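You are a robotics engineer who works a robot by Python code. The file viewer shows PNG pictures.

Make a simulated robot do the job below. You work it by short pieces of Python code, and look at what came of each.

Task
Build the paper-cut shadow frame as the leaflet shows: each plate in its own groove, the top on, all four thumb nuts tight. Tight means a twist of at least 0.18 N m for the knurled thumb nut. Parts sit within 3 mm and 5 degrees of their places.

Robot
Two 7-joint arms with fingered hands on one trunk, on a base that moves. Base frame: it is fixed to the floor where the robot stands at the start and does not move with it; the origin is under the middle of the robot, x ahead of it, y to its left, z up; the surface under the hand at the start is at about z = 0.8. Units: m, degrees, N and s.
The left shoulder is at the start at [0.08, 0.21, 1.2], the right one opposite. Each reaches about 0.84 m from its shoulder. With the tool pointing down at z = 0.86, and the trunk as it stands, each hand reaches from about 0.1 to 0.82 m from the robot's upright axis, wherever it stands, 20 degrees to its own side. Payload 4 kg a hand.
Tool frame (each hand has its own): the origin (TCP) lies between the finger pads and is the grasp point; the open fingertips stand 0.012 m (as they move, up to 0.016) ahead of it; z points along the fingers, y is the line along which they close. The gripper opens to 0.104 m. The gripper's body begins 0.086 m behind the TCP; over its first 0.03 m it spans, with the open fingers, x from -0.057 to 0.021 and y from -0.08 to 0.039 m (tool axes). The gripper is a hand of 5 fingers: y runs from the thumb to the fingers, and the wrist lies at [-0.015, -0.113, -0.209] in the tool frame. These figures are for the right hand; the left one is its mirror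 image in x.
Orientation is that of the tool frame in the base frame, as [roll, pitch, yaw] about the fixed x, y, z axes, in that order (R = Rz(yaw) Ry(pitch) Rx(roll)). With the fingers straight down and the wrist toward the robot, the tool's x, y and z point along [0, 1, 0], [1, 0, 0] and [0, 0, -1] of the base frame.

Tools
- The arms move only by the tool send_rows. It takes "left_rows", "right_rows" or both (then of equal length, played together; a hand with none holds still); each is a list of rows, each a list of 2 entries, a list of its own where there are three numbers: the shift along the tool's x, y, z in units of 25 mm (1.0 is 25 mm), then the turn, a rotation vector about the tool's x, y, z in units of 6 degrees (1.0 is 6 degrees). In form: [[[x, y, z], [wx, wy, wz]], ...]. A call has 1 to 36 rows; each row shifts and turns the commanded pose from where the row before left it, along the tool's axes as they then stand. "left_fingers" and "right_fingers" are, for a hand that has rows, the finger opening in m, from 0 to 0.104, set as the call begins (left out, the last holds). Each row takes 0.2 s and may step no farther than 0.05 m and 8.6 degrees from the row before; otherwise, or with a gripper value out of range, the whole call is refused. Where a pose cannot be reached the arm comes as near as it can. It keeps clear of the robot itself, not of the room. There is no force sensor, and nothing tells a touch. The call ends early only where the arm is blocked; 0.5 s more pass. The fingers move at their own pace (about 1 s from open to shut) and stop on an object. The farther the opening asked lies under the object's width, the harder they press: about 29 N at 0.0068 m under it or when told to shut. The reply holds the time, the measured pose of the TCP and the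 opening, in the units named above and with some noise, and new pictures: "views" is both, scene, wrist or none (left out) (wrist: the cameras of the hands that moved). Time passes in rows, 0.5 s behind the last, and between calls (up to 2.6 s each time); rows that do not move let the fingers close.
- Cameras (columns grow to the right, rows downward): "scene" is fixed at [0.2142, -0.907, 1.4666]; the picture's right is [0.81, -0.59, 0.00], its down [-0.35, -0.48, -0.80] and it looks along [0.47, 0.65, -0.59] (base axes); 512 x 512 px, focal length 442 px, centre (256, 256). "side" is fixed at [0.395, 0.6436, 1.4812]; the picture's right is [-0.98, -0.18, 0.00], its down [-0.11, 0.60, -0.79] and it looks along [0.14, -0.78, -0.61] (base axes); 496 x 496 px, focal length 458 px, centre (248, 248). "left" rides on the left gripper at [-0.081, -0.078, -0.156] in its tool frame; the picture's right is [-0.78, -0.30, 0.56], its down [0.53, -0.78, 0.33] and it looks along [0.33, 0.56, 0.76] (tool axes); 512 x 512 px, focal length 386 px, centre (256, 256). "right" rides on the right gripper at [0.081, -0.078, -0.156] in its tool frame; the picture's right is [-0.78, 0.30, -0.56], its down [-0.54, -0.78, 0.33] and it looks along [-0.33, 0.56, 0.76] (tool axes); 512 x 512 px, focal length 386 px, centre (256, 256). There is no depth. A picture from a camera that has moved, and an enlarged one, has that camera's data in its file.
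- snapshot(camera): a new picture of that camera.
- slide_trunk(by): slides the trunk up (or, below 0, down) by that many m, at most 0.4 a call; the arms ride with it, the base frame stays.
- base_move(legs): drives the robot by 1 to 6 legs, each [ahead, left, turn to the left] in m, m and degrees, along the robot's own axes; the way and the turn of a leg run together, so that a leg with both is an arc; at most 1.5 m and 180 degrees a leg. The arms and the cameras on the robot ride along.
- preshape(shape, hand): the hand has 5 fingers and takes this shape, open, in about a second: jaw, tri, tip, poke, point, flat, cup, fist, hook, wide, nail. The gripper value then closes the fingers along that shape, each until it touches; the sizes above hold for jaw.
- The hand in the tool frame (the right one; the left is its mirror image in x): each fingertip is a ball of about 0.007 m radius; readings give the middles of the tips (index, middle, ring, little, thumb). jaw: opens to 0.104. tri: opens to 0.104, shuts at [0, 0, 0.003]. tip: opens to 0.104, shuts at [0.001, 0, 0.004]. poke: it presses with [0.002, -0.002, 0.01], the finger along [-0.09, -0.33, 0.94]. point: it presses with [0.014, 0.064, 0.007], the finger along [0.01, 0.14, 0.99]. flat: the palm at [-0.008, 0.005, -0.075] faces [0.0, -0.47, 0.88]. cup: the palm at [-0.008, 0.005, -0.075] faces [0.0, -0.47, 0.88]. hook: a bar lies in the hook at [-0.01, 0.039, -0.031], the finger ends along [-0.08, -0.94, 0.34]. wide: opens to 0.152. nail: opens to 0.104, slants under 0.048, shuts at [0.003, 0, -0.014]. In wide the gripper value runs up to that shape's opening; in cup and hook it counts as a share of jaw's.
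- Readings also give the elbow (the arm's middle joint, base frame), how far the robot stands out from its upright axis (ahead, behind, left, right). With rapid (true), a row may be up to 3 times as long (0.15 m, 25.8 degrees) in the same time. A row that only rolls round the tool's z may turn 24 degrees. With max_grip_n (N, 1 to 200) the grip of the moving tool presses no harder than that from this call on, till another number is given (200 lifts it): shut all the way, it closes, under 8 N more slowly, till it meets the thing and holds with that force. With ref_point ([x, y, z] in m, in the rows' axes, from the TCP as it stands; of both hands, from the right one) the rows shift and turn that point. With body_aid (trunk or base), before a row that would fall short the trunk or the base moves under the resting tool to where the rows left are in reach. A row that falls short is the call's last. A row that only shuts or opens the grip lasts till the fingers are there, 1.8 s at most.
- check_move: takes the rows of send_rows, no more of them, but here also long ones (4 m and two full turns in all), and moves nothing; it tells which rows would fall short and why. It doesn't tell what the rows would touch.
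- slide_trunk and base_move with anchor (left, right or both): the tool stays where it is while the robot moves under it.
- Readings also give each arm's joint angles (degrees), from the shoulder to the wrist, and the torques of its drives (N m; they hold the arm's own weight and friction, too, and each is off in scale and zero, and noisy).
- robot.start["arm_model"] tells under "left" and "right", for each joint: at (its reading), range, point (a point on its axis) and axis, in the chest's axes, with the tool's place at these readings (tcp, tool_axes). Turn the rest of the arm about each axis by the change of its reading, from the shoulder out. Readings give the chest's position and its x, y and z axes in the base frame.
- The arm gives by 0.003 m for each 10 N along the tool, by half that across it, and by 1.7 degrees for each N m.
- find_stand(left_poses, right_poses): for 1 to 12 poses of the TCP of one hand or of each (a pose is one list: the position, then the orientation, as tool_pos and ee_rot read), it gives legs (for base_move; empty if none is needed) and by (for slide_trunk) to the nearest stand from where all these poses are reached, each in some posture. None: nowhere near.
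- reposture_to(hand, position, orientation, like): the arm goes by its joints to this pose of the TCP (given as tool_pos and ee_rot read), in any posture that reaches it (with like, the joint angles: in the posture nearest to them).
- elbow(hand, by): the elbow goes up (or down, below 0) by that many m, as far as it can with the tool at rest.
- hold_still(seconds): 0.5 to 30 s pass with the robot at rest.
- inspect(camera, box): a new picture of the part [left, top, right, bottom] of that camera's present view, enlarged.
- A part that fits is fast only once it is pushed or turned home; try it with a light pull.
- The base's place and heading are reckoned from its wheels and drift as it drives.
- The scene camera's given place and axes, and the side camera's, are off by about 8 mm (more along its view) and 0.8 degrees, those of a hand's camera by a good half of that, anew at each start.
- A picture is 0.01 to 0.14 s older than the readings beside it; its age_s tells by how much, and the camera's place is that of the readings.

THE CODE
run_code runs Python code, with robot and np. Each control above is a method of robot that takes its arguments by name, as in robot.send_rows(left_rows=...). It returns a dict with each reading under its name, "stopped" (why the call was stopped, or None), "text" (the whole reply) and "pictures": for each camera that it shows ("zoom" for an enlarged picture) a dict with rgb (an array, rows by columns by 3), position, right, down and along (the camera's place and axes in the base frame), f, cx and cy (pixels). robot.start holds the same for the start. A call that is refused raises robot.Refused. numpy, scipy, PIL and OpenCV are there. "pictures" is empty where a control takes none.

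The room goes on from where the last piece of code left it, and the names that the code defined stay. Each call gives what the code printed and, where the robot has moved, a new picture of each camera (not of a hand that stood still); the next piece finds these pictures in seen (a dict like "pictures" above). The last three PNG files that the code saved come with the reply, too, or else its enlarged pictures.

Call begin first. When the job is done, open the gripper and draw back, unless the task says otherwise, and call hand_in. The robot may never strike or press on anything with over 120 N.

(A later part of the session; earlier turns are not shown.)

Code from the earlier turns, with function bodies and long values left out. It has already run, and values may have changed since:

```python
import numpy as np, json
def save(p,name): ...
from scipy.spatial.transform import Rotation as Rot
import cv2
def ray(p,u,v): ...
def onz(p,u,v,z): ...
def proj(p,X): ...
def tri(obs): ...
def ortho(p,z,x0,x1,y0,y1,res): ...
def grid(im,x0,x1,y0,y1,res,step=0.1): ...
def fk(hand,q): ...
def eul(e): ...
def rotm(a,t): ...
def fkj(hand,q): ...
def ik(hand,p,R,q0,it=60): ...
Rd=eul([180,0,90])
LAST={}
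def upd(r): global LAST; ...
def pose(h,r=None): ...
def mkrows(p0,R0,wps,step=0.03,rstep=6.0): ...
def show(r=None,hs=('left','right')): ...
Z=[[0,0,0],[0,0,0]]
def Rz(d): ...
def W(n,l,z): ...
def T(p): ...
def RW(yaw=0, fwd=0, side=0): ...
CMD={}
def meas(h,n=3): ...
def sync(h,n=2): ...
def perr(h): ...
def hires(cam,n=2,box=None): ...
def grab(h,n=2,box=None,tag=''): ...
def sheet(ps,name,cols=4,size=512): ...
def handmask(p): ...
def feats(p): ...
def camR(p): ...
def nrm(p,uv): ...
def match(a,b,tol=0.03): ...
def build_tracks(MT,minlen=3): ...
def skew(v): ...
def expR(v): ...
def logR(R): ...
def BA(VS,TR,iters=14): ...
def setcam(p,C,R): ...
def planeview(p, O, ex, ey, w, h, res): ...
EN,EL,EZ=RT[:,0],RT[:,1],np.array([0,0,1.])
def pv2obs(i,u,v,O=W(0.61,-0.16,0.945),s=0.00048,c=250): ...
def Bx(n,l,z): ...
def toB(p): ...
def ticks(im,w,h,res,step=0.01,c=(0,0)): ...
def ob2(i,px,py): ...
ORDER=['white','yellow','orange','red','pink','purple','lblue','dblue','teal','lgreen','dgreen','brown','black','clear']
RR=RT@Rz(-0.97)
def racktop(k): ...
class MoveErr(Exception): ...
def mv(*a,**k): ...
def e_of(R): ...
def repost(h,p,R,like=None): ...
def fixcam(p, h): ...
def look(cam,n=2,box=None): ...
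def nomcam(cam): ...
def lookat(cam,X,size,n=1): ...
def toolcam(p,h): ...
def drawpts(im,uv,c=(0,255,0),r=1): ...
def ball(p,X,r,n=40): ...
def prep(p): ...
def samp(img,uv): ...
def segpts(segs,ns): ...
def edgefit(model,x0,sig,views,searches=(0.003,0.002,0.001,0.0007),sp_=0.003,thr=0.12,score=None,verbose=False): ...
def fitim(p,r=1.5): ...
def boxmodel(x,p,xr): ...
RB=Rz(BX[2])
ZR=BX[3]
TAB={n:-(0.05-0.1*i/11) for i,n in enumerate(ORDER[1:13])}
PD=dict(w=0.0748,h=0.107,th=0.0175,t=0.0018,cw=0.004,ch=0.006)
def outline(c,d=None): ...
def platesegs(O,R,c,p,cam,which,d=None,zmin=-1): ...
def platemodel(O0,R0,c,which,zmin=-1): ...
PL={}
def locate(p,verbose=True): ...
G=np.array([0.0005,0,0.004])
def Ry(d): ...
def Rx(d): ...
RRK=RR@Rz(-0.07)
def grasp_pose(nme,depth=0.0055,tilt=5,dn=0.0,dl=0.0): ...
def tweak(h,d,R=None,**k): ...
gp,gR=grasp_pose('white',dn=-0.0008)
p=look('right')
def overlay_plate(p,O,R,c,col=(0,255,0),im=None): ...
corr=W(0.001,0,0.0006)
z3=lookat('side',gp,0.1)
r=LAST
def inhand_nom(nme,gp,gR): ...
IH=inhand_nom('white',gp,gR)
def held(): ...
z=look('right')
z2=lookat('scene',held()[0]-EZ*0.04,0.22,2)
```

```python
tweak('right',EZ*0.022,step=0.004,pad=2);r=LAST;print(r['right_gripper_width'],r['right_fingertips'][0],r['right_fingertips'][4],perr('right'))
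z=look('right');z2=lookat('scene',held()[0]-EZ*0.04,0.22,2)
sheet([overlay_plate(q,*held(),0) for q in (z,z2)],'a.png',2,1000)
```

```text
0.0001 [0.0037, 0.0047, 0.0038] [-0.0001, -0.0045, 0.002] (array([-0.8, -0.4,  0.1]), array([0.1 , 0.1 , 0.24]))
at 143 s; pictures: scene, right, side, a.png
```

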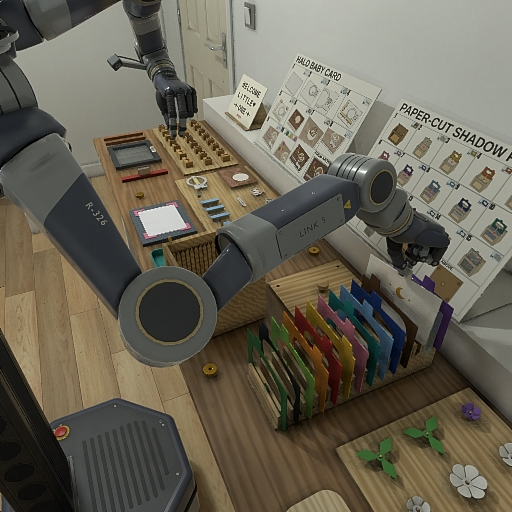

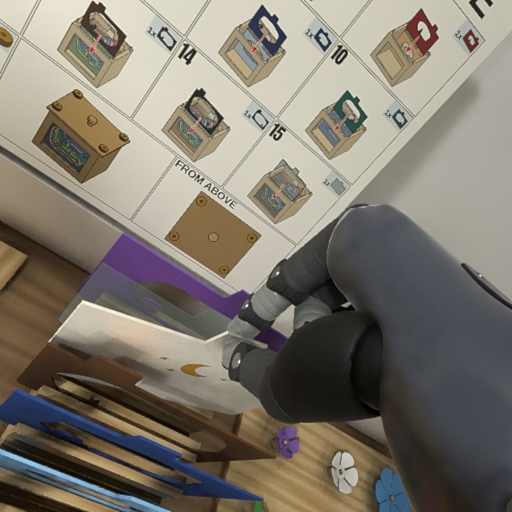

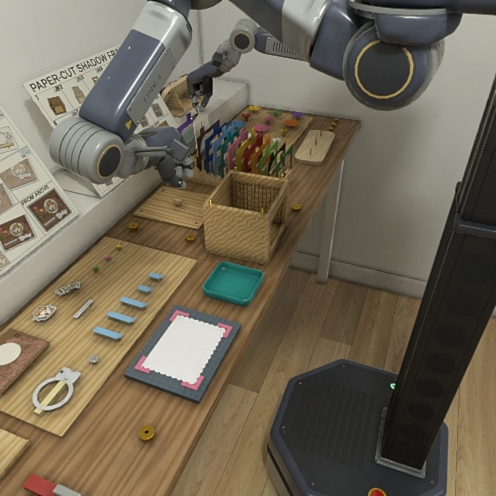

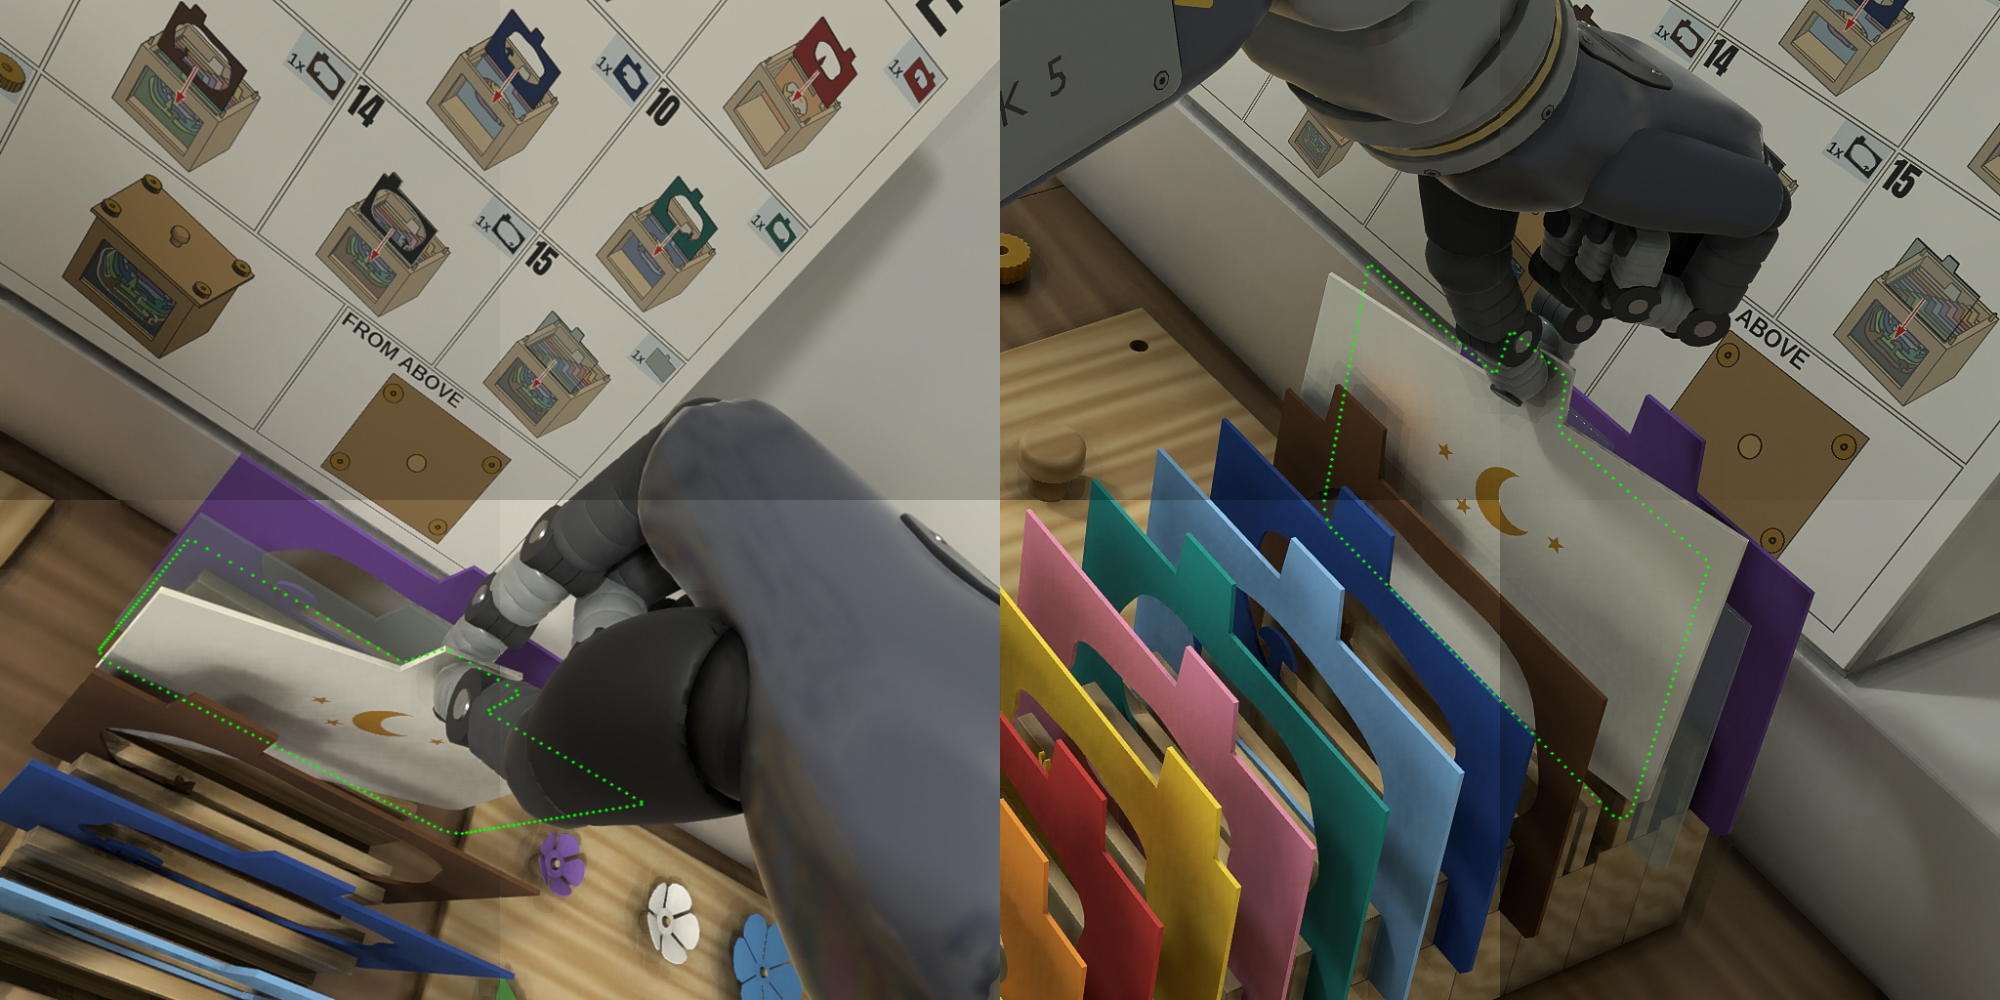

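```python
def handocc(p):
    # mask the right hand in other cameras' pictures (rough balls)
    if p['cam']=='right':
        m=np.full(p['rgb'].shape[:2],255,np.uint8);s=p['f']/386.55
        P=np.array([[512,290],[440,235],[385,198],[335,203],[262,270],[222,318],[214,365],[250,402],[280,428],[385,425],[395,512],[512,512]],float)
        cv2.fillPoly(m,[((P-256)*s+[p['cx'],p['cy']]).astype(np.int32)],0);p['mask']=m
    return p
def fit_held(nme,views,O0,R0,searches=(0.004,0.002,0.001,0.0007),sig=(.004,.004,.004,3,4,4),which=(0,1,2,3,4,5,9),zmin=-1):
    for p in views: handocc(p)
    x,sd,info=edgefit(platemodel(O0,R0,TAB[nme],list(which),zmin),[0]*6,sig,views,searches=searches)
    return O0+R0@x[:3],R0@expR(np.radians(x[3:6])),sd,info
def ang(R,ref): return np.round(np.degrees(logR(ref.T@R)),2)
locate(z)
O,R=held()
O,R,sd,info=fit_held('white',[z,z2],O,R@Rz(13),which=(0,4,5,9),zmin=-0.07)
print(ang(R,RRK),sd,info,T(O-held()[0])*1000)
tp,tR=z['tool'];IH=(tR.T@(O-tp),tR.T@R)
def put_plate(O,R):  # tool pose that puts the held plate at O,R
    tR=R@IH[1].T;return O-tR@IH[0],tR
mv('right',put_plate(PL['white'][0]+EZ*0.04,RRK),rstep=2.5,pad=2);r=LAST;print(r['right_gripper_width'],r['right_fingertips'][0],r['right_fingertips'][4],perr('right'))
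z=look('right');locate(z);z2=lookat('scene',held()[0]-EZ*0.04,0.22,2)
sheet([overlay_plate(q,*held(),0) for q in (z,z2)],'a.png',2,1000)
```

```text
locate right 227 / 275 [-0.1  0.4 -0.7] [ 0.01  0.06 -0.06]
[ 0.37  3.93 12.07] [0.0002 0.0001 0.0002 0.1453 0.3697 0.1346] [(41, 82), (74, 83)] [0.4623 1.1402 0.3944]
0.0001 [0.0037, 0.0047, 0.0038] [0.0005, -0.0046, 0.0022] (array([-0.5,  0.7, -0.5]), array([-0.27,  0.03,  0.16]))
locate right 191 / 241 [-0.   0.1 -0.7] [-0.01 -0.02  0.01]
at 145 s; pictures: scene, right, side, a.png
```

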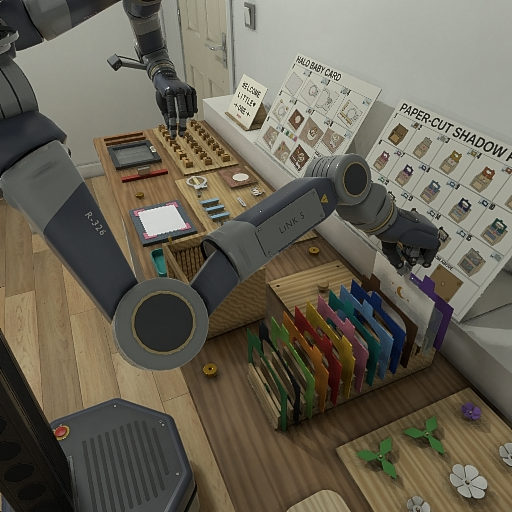

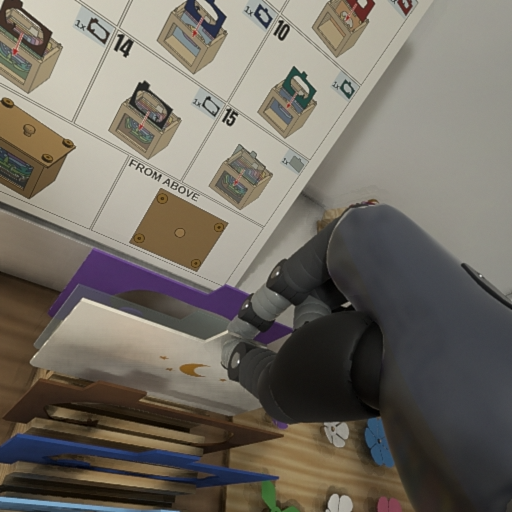

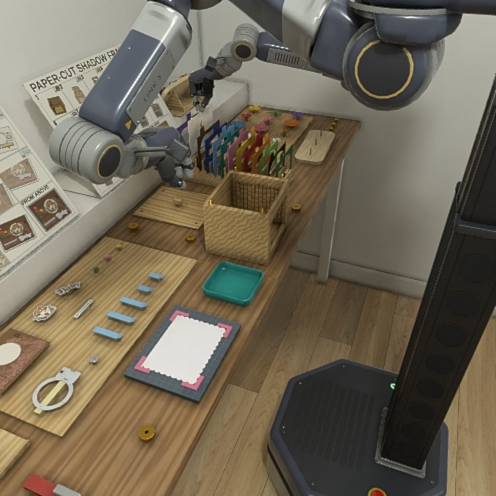

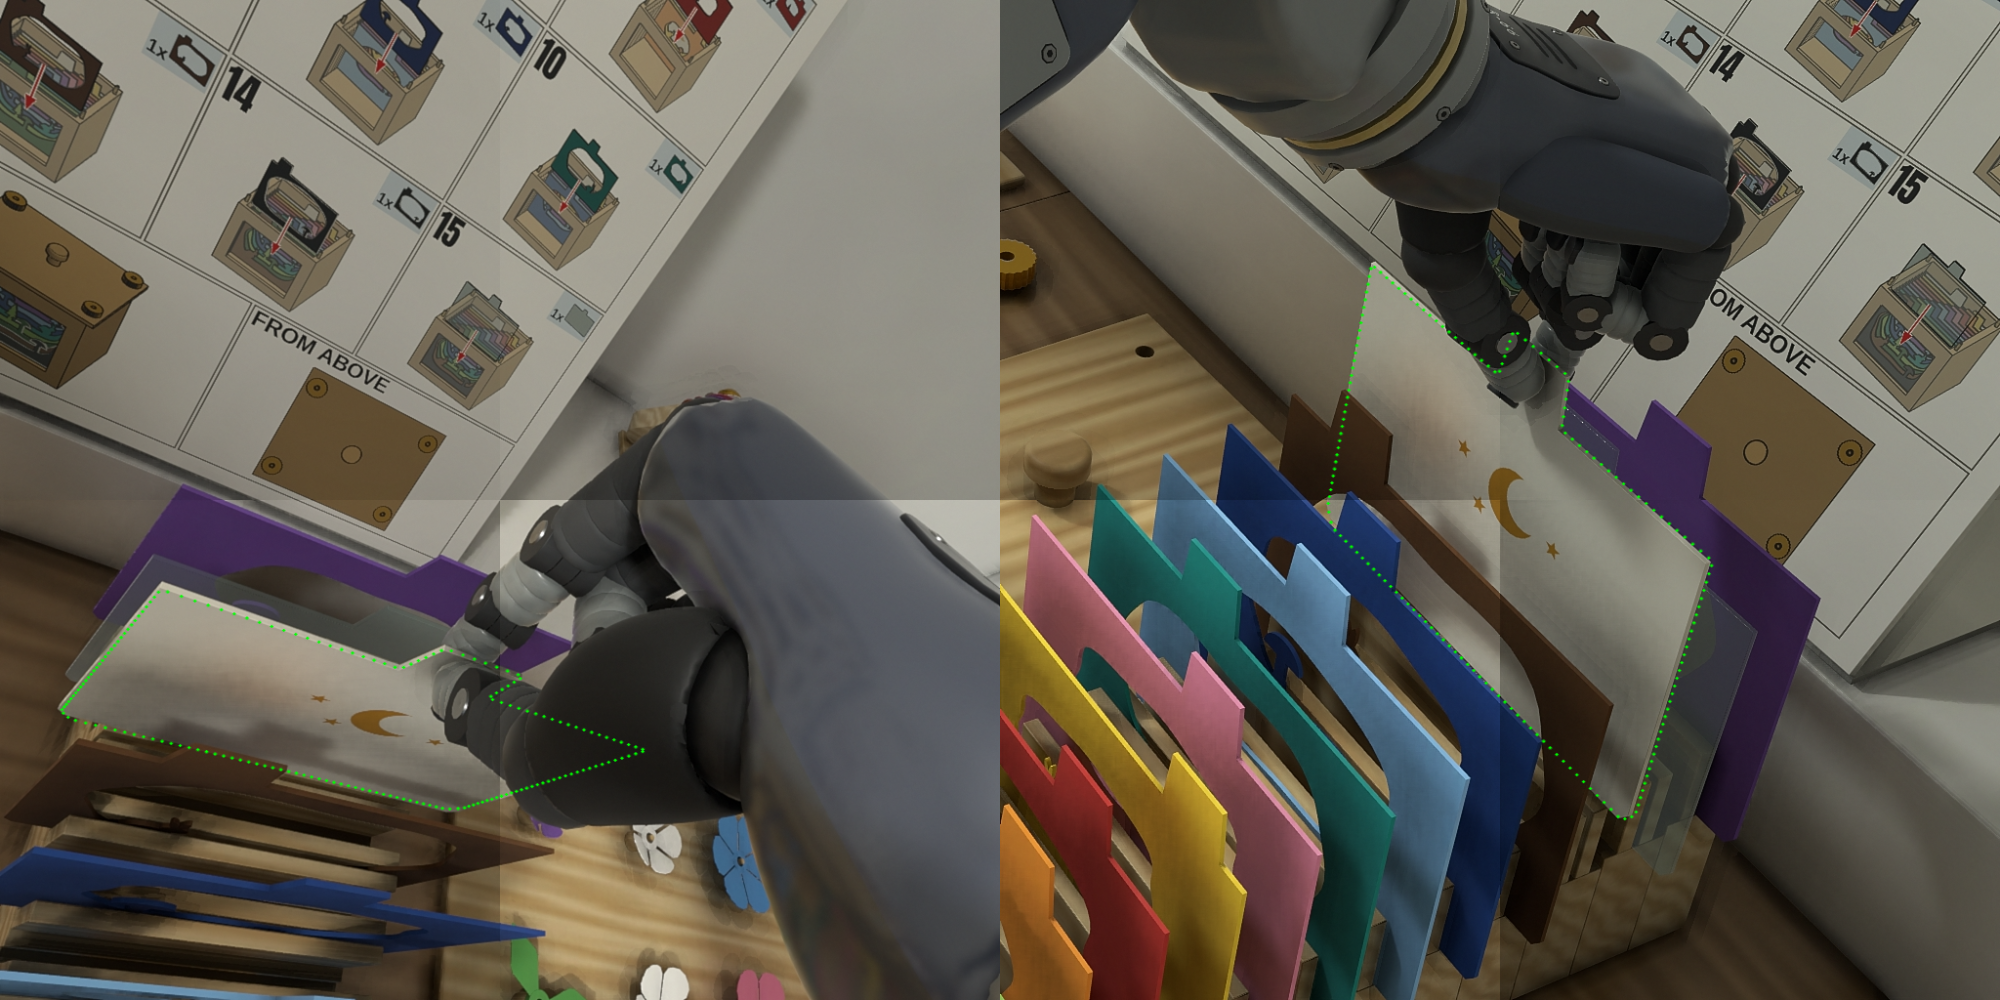

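```python
def groove(nme): return (6.5-ORDER.index(nme))*0.01-0.0001
def atbox(nme,zb,dn=0,dl=0): return Bx(groove(nme)+dn,dl,zb+PD['h'])   # plate origin for a given height of its lower edge
O=PL['white'][0].copy();O[2]=1.088
mv('right',[put_plate(O,RRK)],step=0.012)
mv('right',[put_plate(atbox('white',0.98),RB)],step=0.02,pad=1);show(hs=['right'])
z=look('right');locate(z);z1=look('left');locate(z1);z2=lookat('side',held()[0]-EZ*0.07,0.26,2);z3=lookat('scene',held()[0]-EZ*0.07,0.26,2)
sheet([overlay_plate(q,*held(),0) for q in (z,z1,z2,z3)],'a.png',2,900)
```

```text
right [0.6185, -0.2752, 1.102] [171.2, 0.0, 69.5] w 0.0003 q [20.0, 53.0, -76.2, 119.4, 9.8, -113.8, 74.0] el [0.4315, -0.4963, 1.1447]
locate right 465 / 503 [ 0.2 -0.1 -1.1] [ 0.01  0.05 -0.05]
locate left 76 / 89 [ 0.7 -0.1  0.2] [ 0.02 -0.01  0.02]
at 151 s; pictures: scene, right, side, a.png
```

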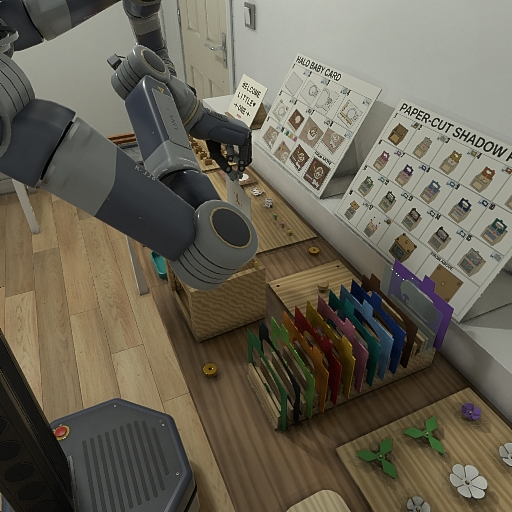

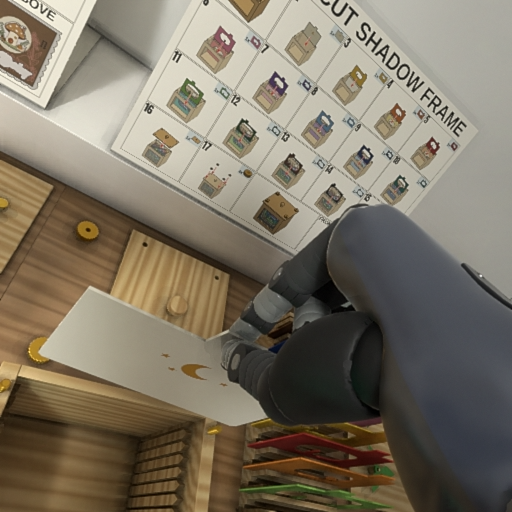

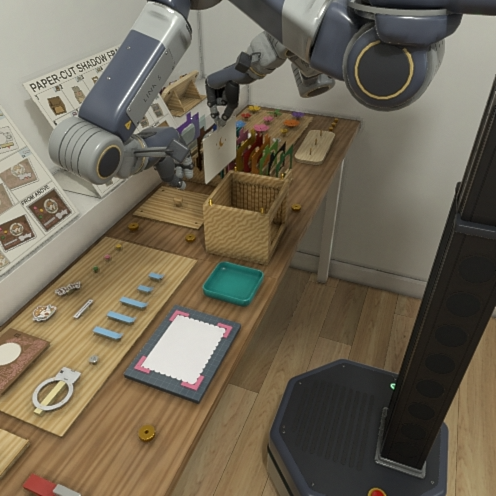

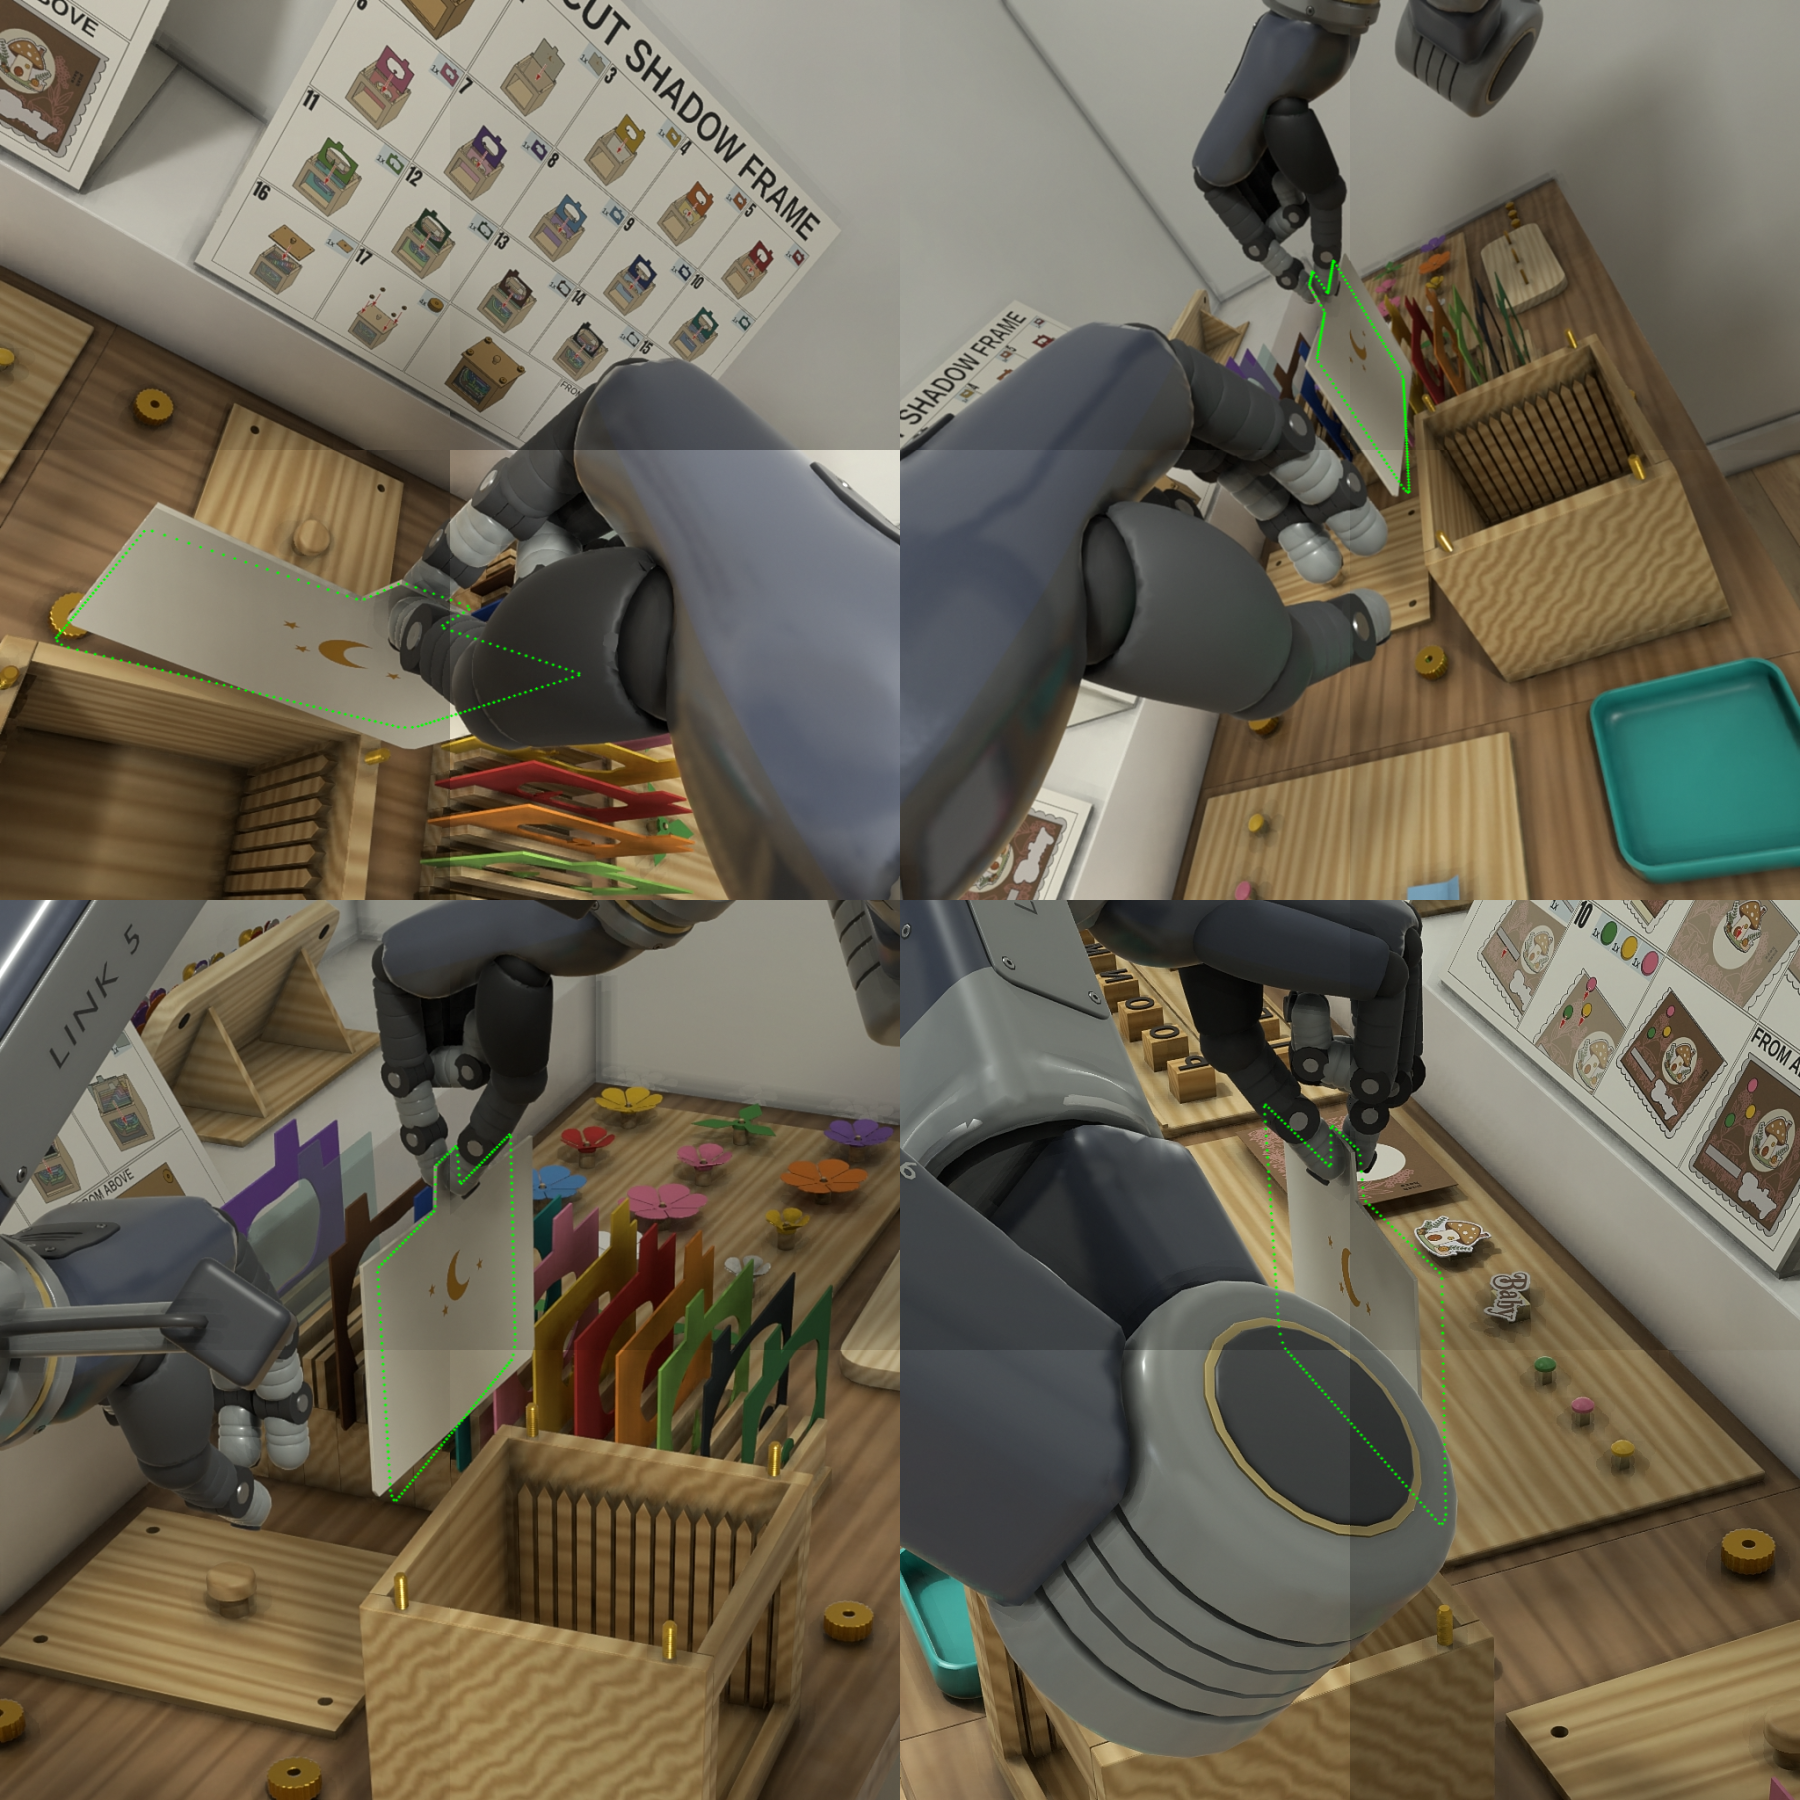

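```python
upd(robot.elbow(hand='right',by=0.08));show(hs=['right']);print(perr('right'))
def rim_occ(p):
    def occ(P):
        c=toB(p['position']);Q=toB(P);below=Q[:,2]<ZR
        t=(ZR-Q[:,2])/(c[2]-Q[:,2]);H=Q+t[:,None]*(c-Q)
        return below&((abs(H[:,0])>0.069)|(abs(H[:,1])>0.075)|((abs(Q[:,1])>0.069)&(Q[:,2]<0.917)))
    p['occ']=occ;return p
def measure(nme,coarse=False,cams=('right','left','side'),pic='a.png',verbose=True):
    global IH,MV
    z=look('right');locate(z,False);vs=[z]
    tp,tR=z['tool'];O,R=tp+tR@IH[0],tR@IH[1]
    if 'left' in cams:
        z1=lookat('left',O-EZ*0.06,0.24,2);setcam(z1,*LCAM);z1['mask']=handmask(z1);vs.append(z1)
    for c in('side','scene'):
        if c in cams: vs.append(lookat(c,O-EZ*0.06,0.26,2))
    for p in vs: rim_occ(p);handocc(p);prep(p)
    piv=O+R@[0,TAB[nme],0.012]
    if coarse:
        best=None
        for p in vs:
            if 'gm' not in p:
                g=cv2.GaussianBlur(p['lg'],(0,0),2.0);p['gm']=(cv2.Sobel(g,cv2.CV_32F,1,0)/8,cv2.Sobel(g,cv2.CV_32F,0,1)/8)
        def sc(a):
            Rn=R@expR(np.radians(a));On=piv-Rn@[0,TAB[nme],0.012];s=0
            for p in vs:
                S=platesegs(On,Rn,TAB[nme],p,(p['position']-On)@Rn,(0,2,4,5,9))
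                if not S: continue
                P,D=segpts(S,[max(2,int(np.linalg.norm(b-a_)/0.006)) for a_,b in S]);uv=proj(p,P)[None];t=proj(p,P+D*1e-3)[None]-uv;t/=np.linalg.norm(t,axis=2,keepdims=True)
                g=np.linalg.norm(samp(p['gm'][0],uv)*-t[...,1:]+samp(p['gm'][1],uv)*t[...,:1],axis=2)[0]*(samp(p['m'],uv)[0]>200)*~p['occ'](P)
                s+=np.minimum(g,0.35).sum()
            return s
        cand=sorted([(sc((0,b,c)),0,b,c) for b in np.arange(-6,6.1,1) for c in np.arange(-14,14.1,1.4)])[::-1]
        top=[max((sc((a,b+db,c+dc)),a,b+db,c+dc) for a in np.arange(-5,5.1,1) for db in(-.5,0,.5) for dc in (-.7,0,.7)) for _,_,b,c in cand[:3]]
        a=max(top)[1:];R=R@expR(np.radians(a));O=piv-R@[0,TAB[nme],0.012]
        if verbose: print('coarse',np.round(a,1))
    O,R,sd,info=fit_held(nme,vs,O,R,searches=(0.003,0.0015,0.001,0.0007))
    IH=(tR.T@(O-tp),tR.T@R);MV=vs
    bl,br=toB(O+R@[0,0.075,-PD['h']]),toB(O+R@[0,-0.075,-PD['h']]);g=groove(nme)
    out=dict(O=O,R=R,tool=(tp,tR),bl=bl,br=br,ang=ang(R,RB),info=info)
    if verbose: print('%s: dn L/R %.1f %.1f  dl %.1f  zb %.1f %.1f  top dn %.1f | ang'%(nme,(bl[0]-g)*1e3,(br[0]-g)*1e3,(bl[1]+br[1])*500,bl[2]*1e3,br[2]*1e3,(toB(O)[0]-g)*1e3),out['ang'],'inhand',np.round(IH[0]*1e3,1),ang(IH[1],Rd.T),info,'t',LAST['time'])
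    if pic: sheet([fitim(p) for p in vs],pic,len(vs),660 if len(vs)>2 else 900)
    return out
z1=look('left');locate(z1);LCAM=(z1['position'],camR(z1))
m=measure('white',coarse=True)
upd(robot.hold_still(seconds=3))
m=measure('white')
```

```text
right [0.6189, -0.2748, 1.1023] [171.0, 0.0, 69.6] w 0.0003 q [22.6, 70.4, -87.5, 119.4, 26.6, -108.5, 91.6] el [0.4651, -0.5325, 1.2265]
(array([0.5, 0.8, 0.2]), array([ 0.01, -0.13,  0.07]))
locate left 79 / 86 [0.8 0.7 0.1] [-0.01 -0.06 -0.04]
coarse [-1.  -0.5 -7. ]
white: dn L/R 9.4 -7.7  dl -0.4  zb 980.1 981.9  top dn -0.8 | ang [-0.76 -0.95 -6.52] inhand [ 0.4 -1.4 14.5] [-0.19  7.88  5.3 ] [(108, 152), (84, 152), (118, 152)] t 152.0
white: dn L/R 8.6 -5.7  dl -1.1  zb 979.5 981.7  top dn -1.3 | ang [-0.95 -1.51 -5.46] inhand [-0.  -1.8 15.1] [-0.28  7.24  6.33] [(107, 152), (85, 152), (128, 152)] t 155.0
at 155 s; pictures: scene, side, a.png
```

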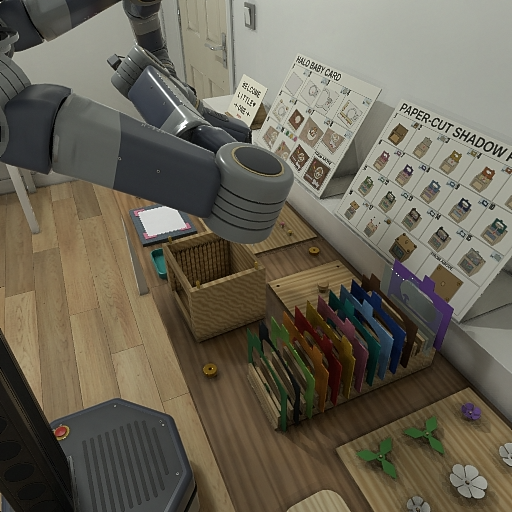

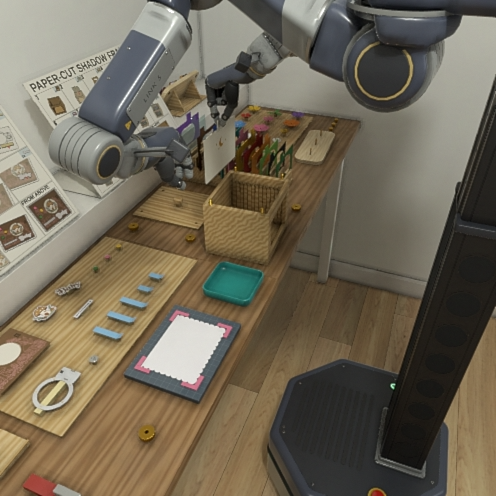

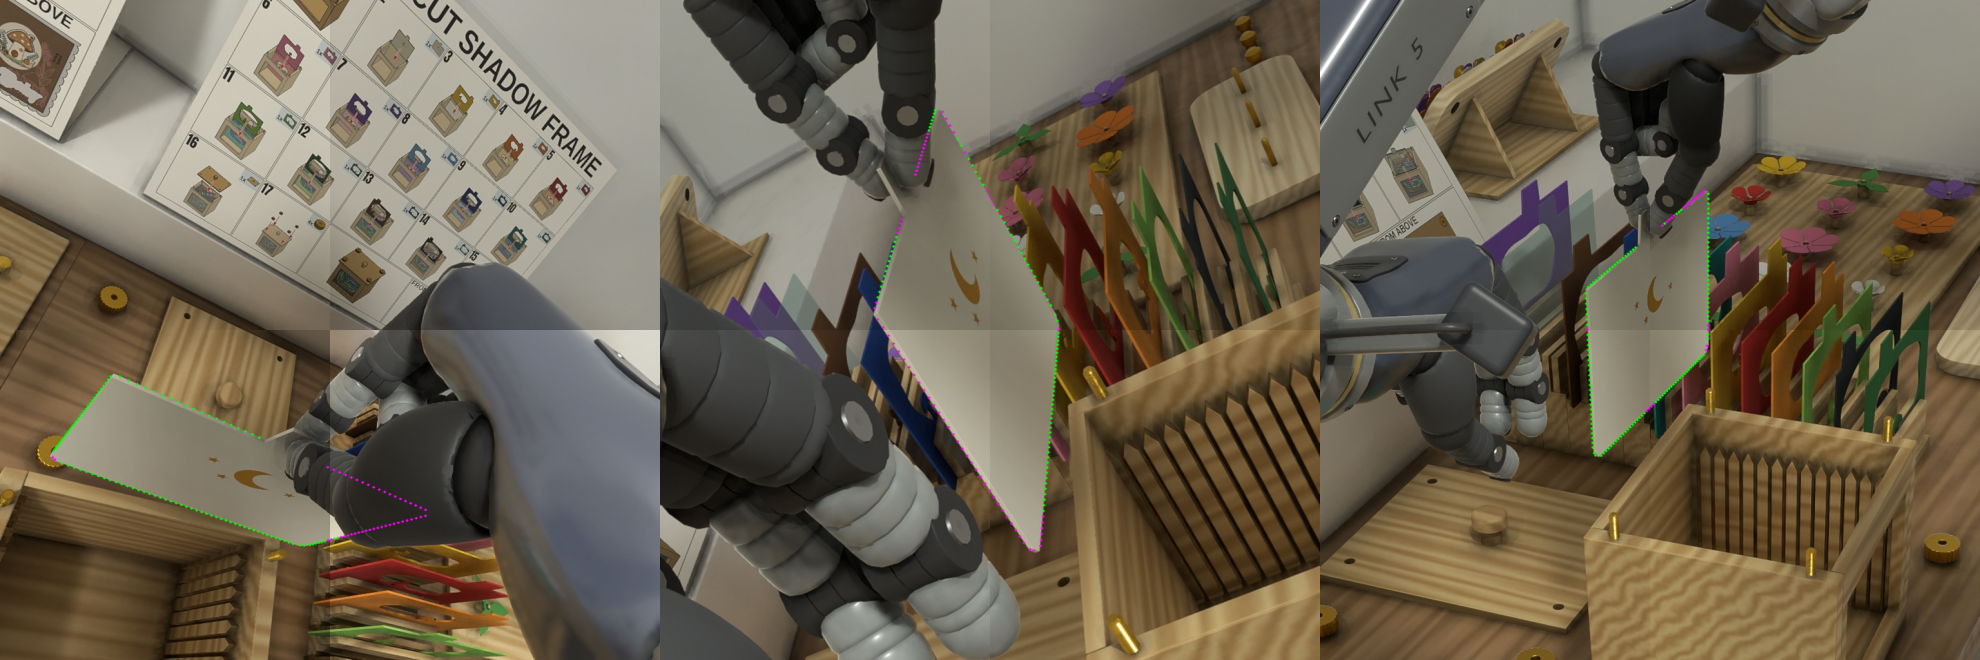

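```python
def servo(m,O,R,**k):
    # move so that the measured plate goes to O,R
    dR=R@m['R'].T;p,Rc=CMD['right']
    return mv('right',(O+dR@(p-m['O']),dR@Rc),**k)
servo(m,atbox('white',ZR+0.006),RB,step=0.008,rstep=1.5,pad=1)
m=measure('white');show(hs=['right'])
```

```text
white: dn L/R 0.3 0.3  dl -0.5  zb 941.6 941.3  top dn 0.2 | ang [ 0.14 -0.09 -0.01] inhand [-0.1 -1.9 14.9] [-0.19  7.17  6.39] [(107, 152), (85, 152), (117, 152)] t 156.5
right [0.6203, -0.2761, 1.0637] [172.8, -0.8, 75.0] w 0.0002 q [29.2, 66.8, -95.1, 118.8, 22.5, -96.8, 88.4] el [0.4418, -0.5532, 1.2144]
at 156 s; pictures: scene, right, side, a.png
```

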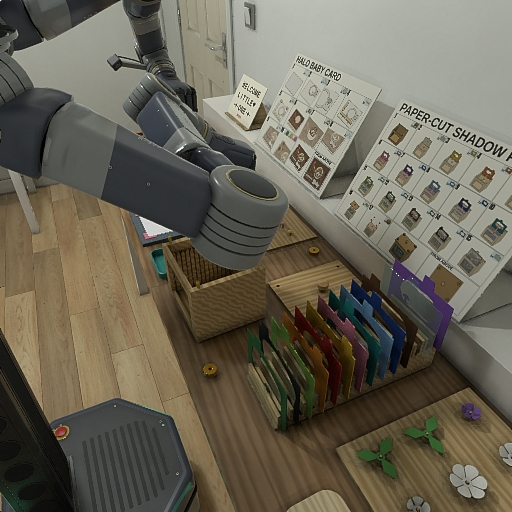

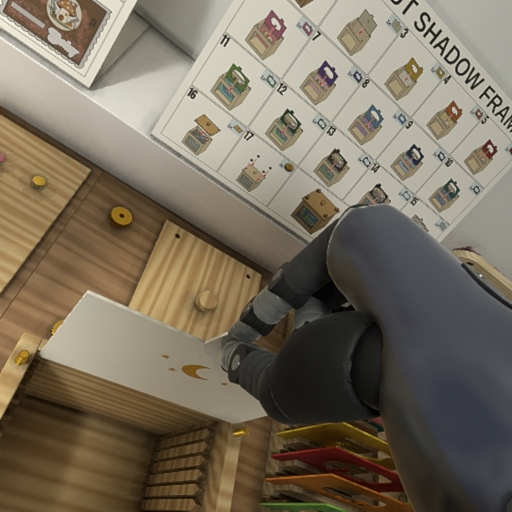

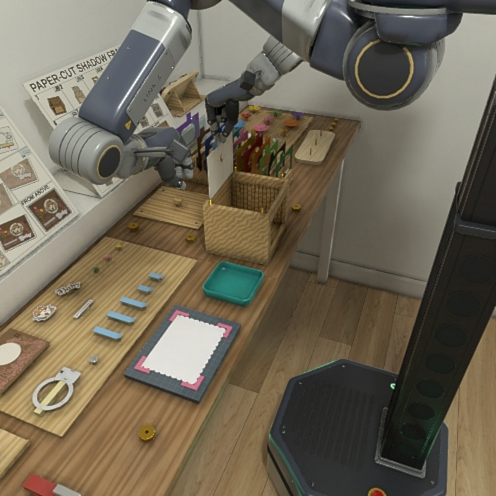

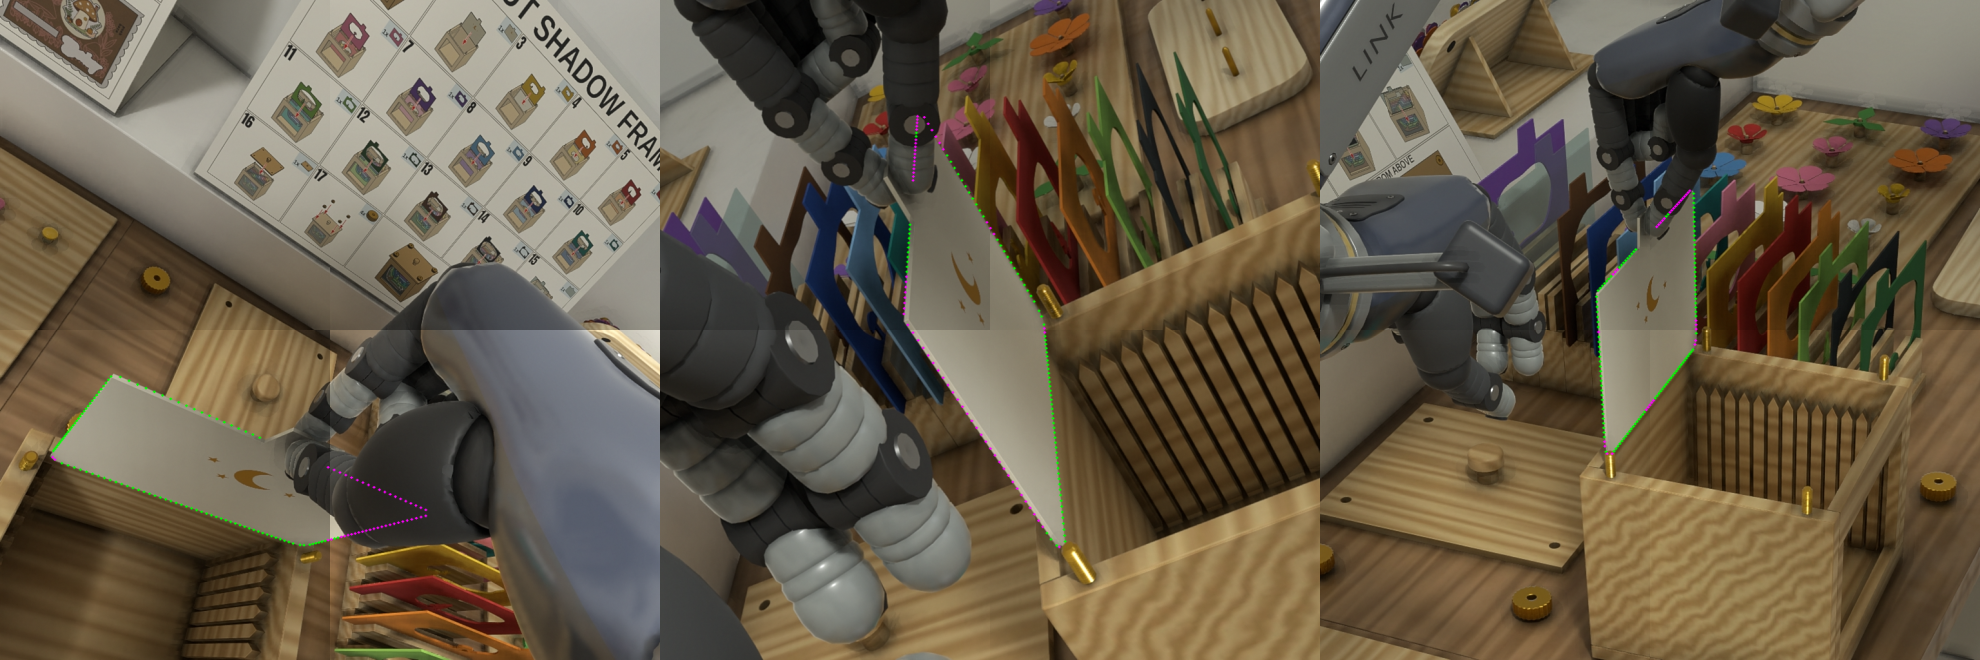

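```python
servo(m,atbox('white',ZR+0.004),RB,step=0.004)
tweak('right',-EZ*0.042,step=0.004,pad=1)
m=measure('white');print(perr('right'))
```

```text
white: dn L/R 0.2 0.4  dl 0.4  zb 897.0 896.6  top dn -0.0 | ang [ 0.16 -0.16  0.08] inhand [-0.1 -1.8 15.2] [-0.19  7.14  6.45] [(91, 152), (72, 152), (99, 152)] t 160.4
(array([ 1. ,  2.3, -0.2]), array([ 0.27, -0.06,  0.  ]))
at 160 s; pictures: scene, right, side, a.png
```

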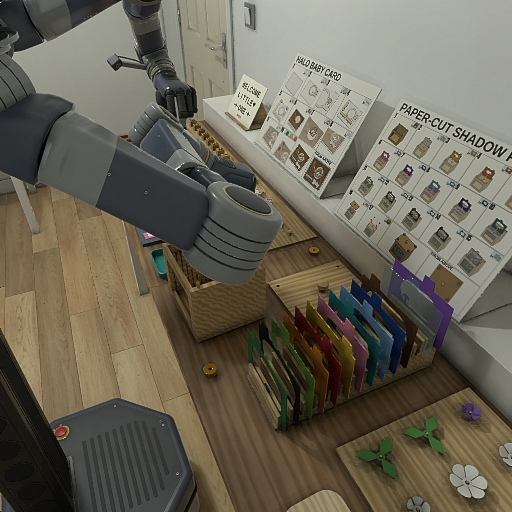

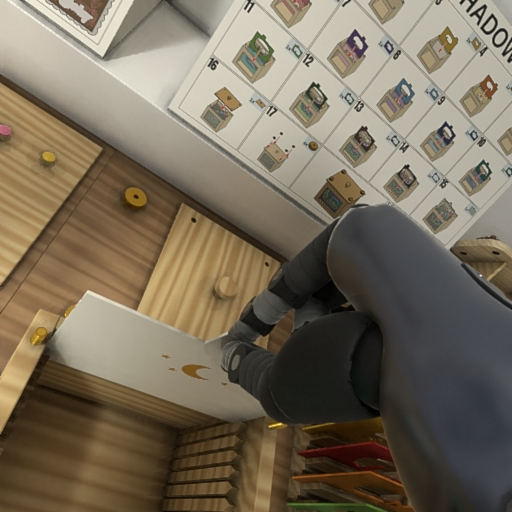

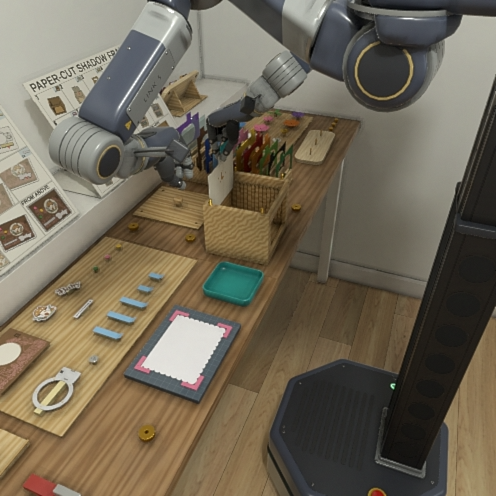

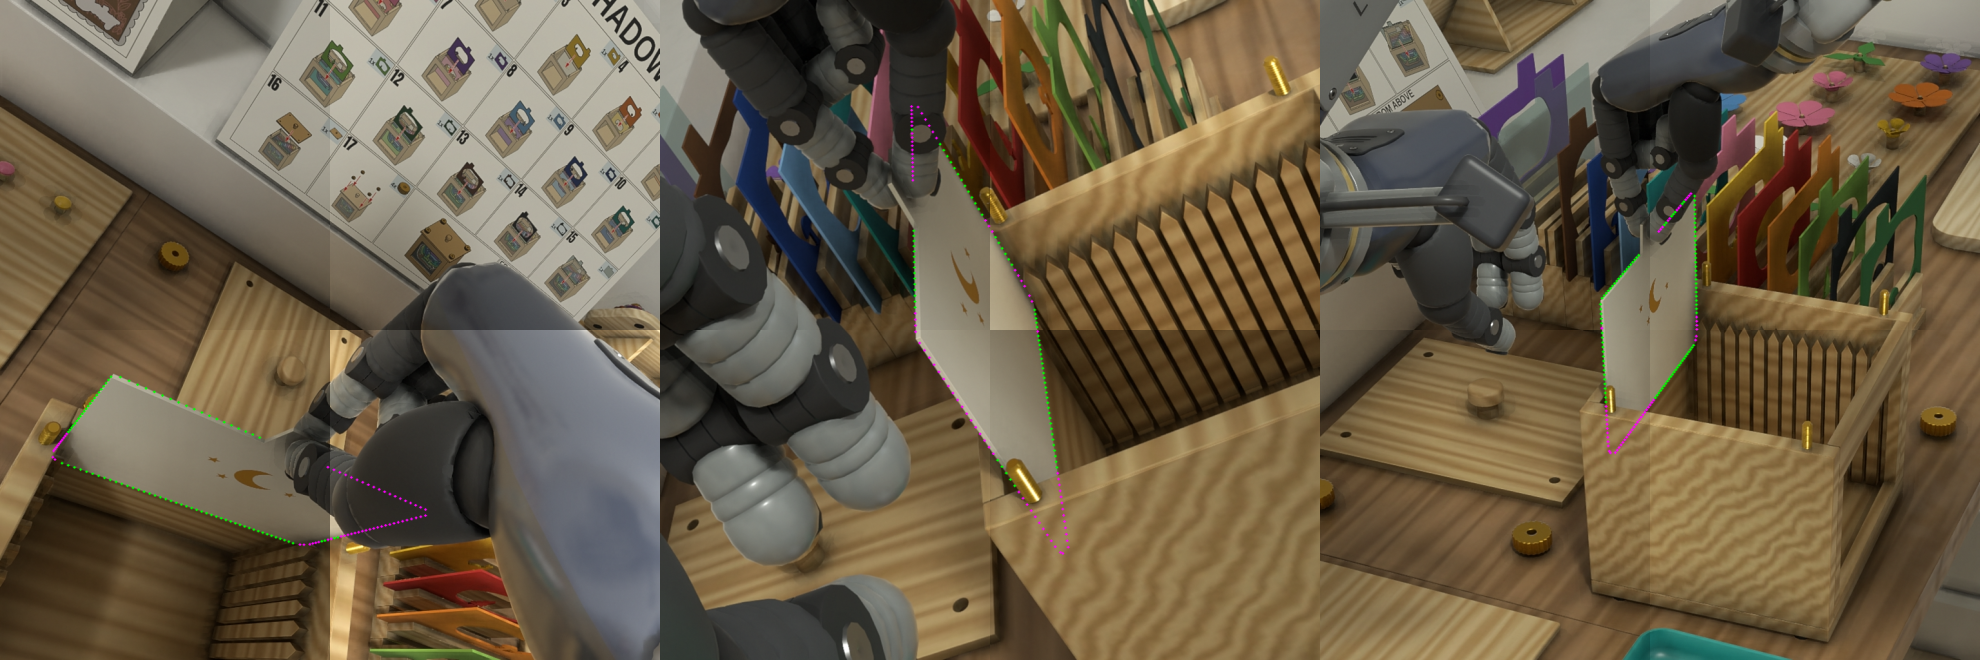

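```python
dz=m['tool'][0][2]-0.9512;print(dz)
tweak('right',-EZ*dz,step=0.005,pad=1)
m=measure('white',pic=None);print(perr('right'));show(hs=['right'])
r=upd(robot.send_rows(right_rows=[Z]*3,right_fingers=0.010))
tweak('right',EZ*0.06,step=0.015,pad=1)
def seated(nme,pic='a.png',cams=('right','left','side')):
    O0=atbox(nme,0.8095);vs=[]
    for c in cams:
        if c=='right': p=look('right');locate(p,False)
        else:
            p=lookat(c,O0,0.2,2)
            if c=='left': setcam(p,*LCAM)
        rim_occ(p);handocc(p);vs.append(p)
    x,sd,info=edgefit(platemodel(O0,RB,TAB[nme],[5,6,7,8,9]),[0]*6,[.0006,.001,.004,.6,.3,.3],vs,searches=(0.003,0.0015,0.001,0.0007),sp_=0.002)
    print(nme,'seated: d',np.round(x[:3]*1e3,1),'ang',np.round(x[3:],2),info)
    if pic: sheet([fitim(p) for p in vs],pic,len(vs),660)
    return x
seated('white')
```

```text
0.0673780658545946
white: dn L/R 0.4 0.6  dl -0.5  zb 828.3 827.4  top dn 1.2 | ang [0.36 0.39 0.06] inhand [-1.6 -0.9 16.5] [-0.03  7.66  6.48] [(64, 152), (24, 152), (20, 152)] t 163.7
(array([ 0.5,  0.8, -1.1]), array([ 0.27, -0.06,  0.  ]))
right [0.6205, -0.2754, 0.9503] [172.8, -0.8, 75.0] w 0.0002 q [32.3, 57.3, -112.2, 108.1, 7.1, -83.5, 95.6] el [0.4135, -0.5479, 1.1733]
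white seated: d [ 0.8  0.4 -1.1] ang [ 0.09  0.13 -0.1 ] [(78, 84), (51, 84), (56, 84)]
at 167 s; pictures: scene, right, side, a.png
```

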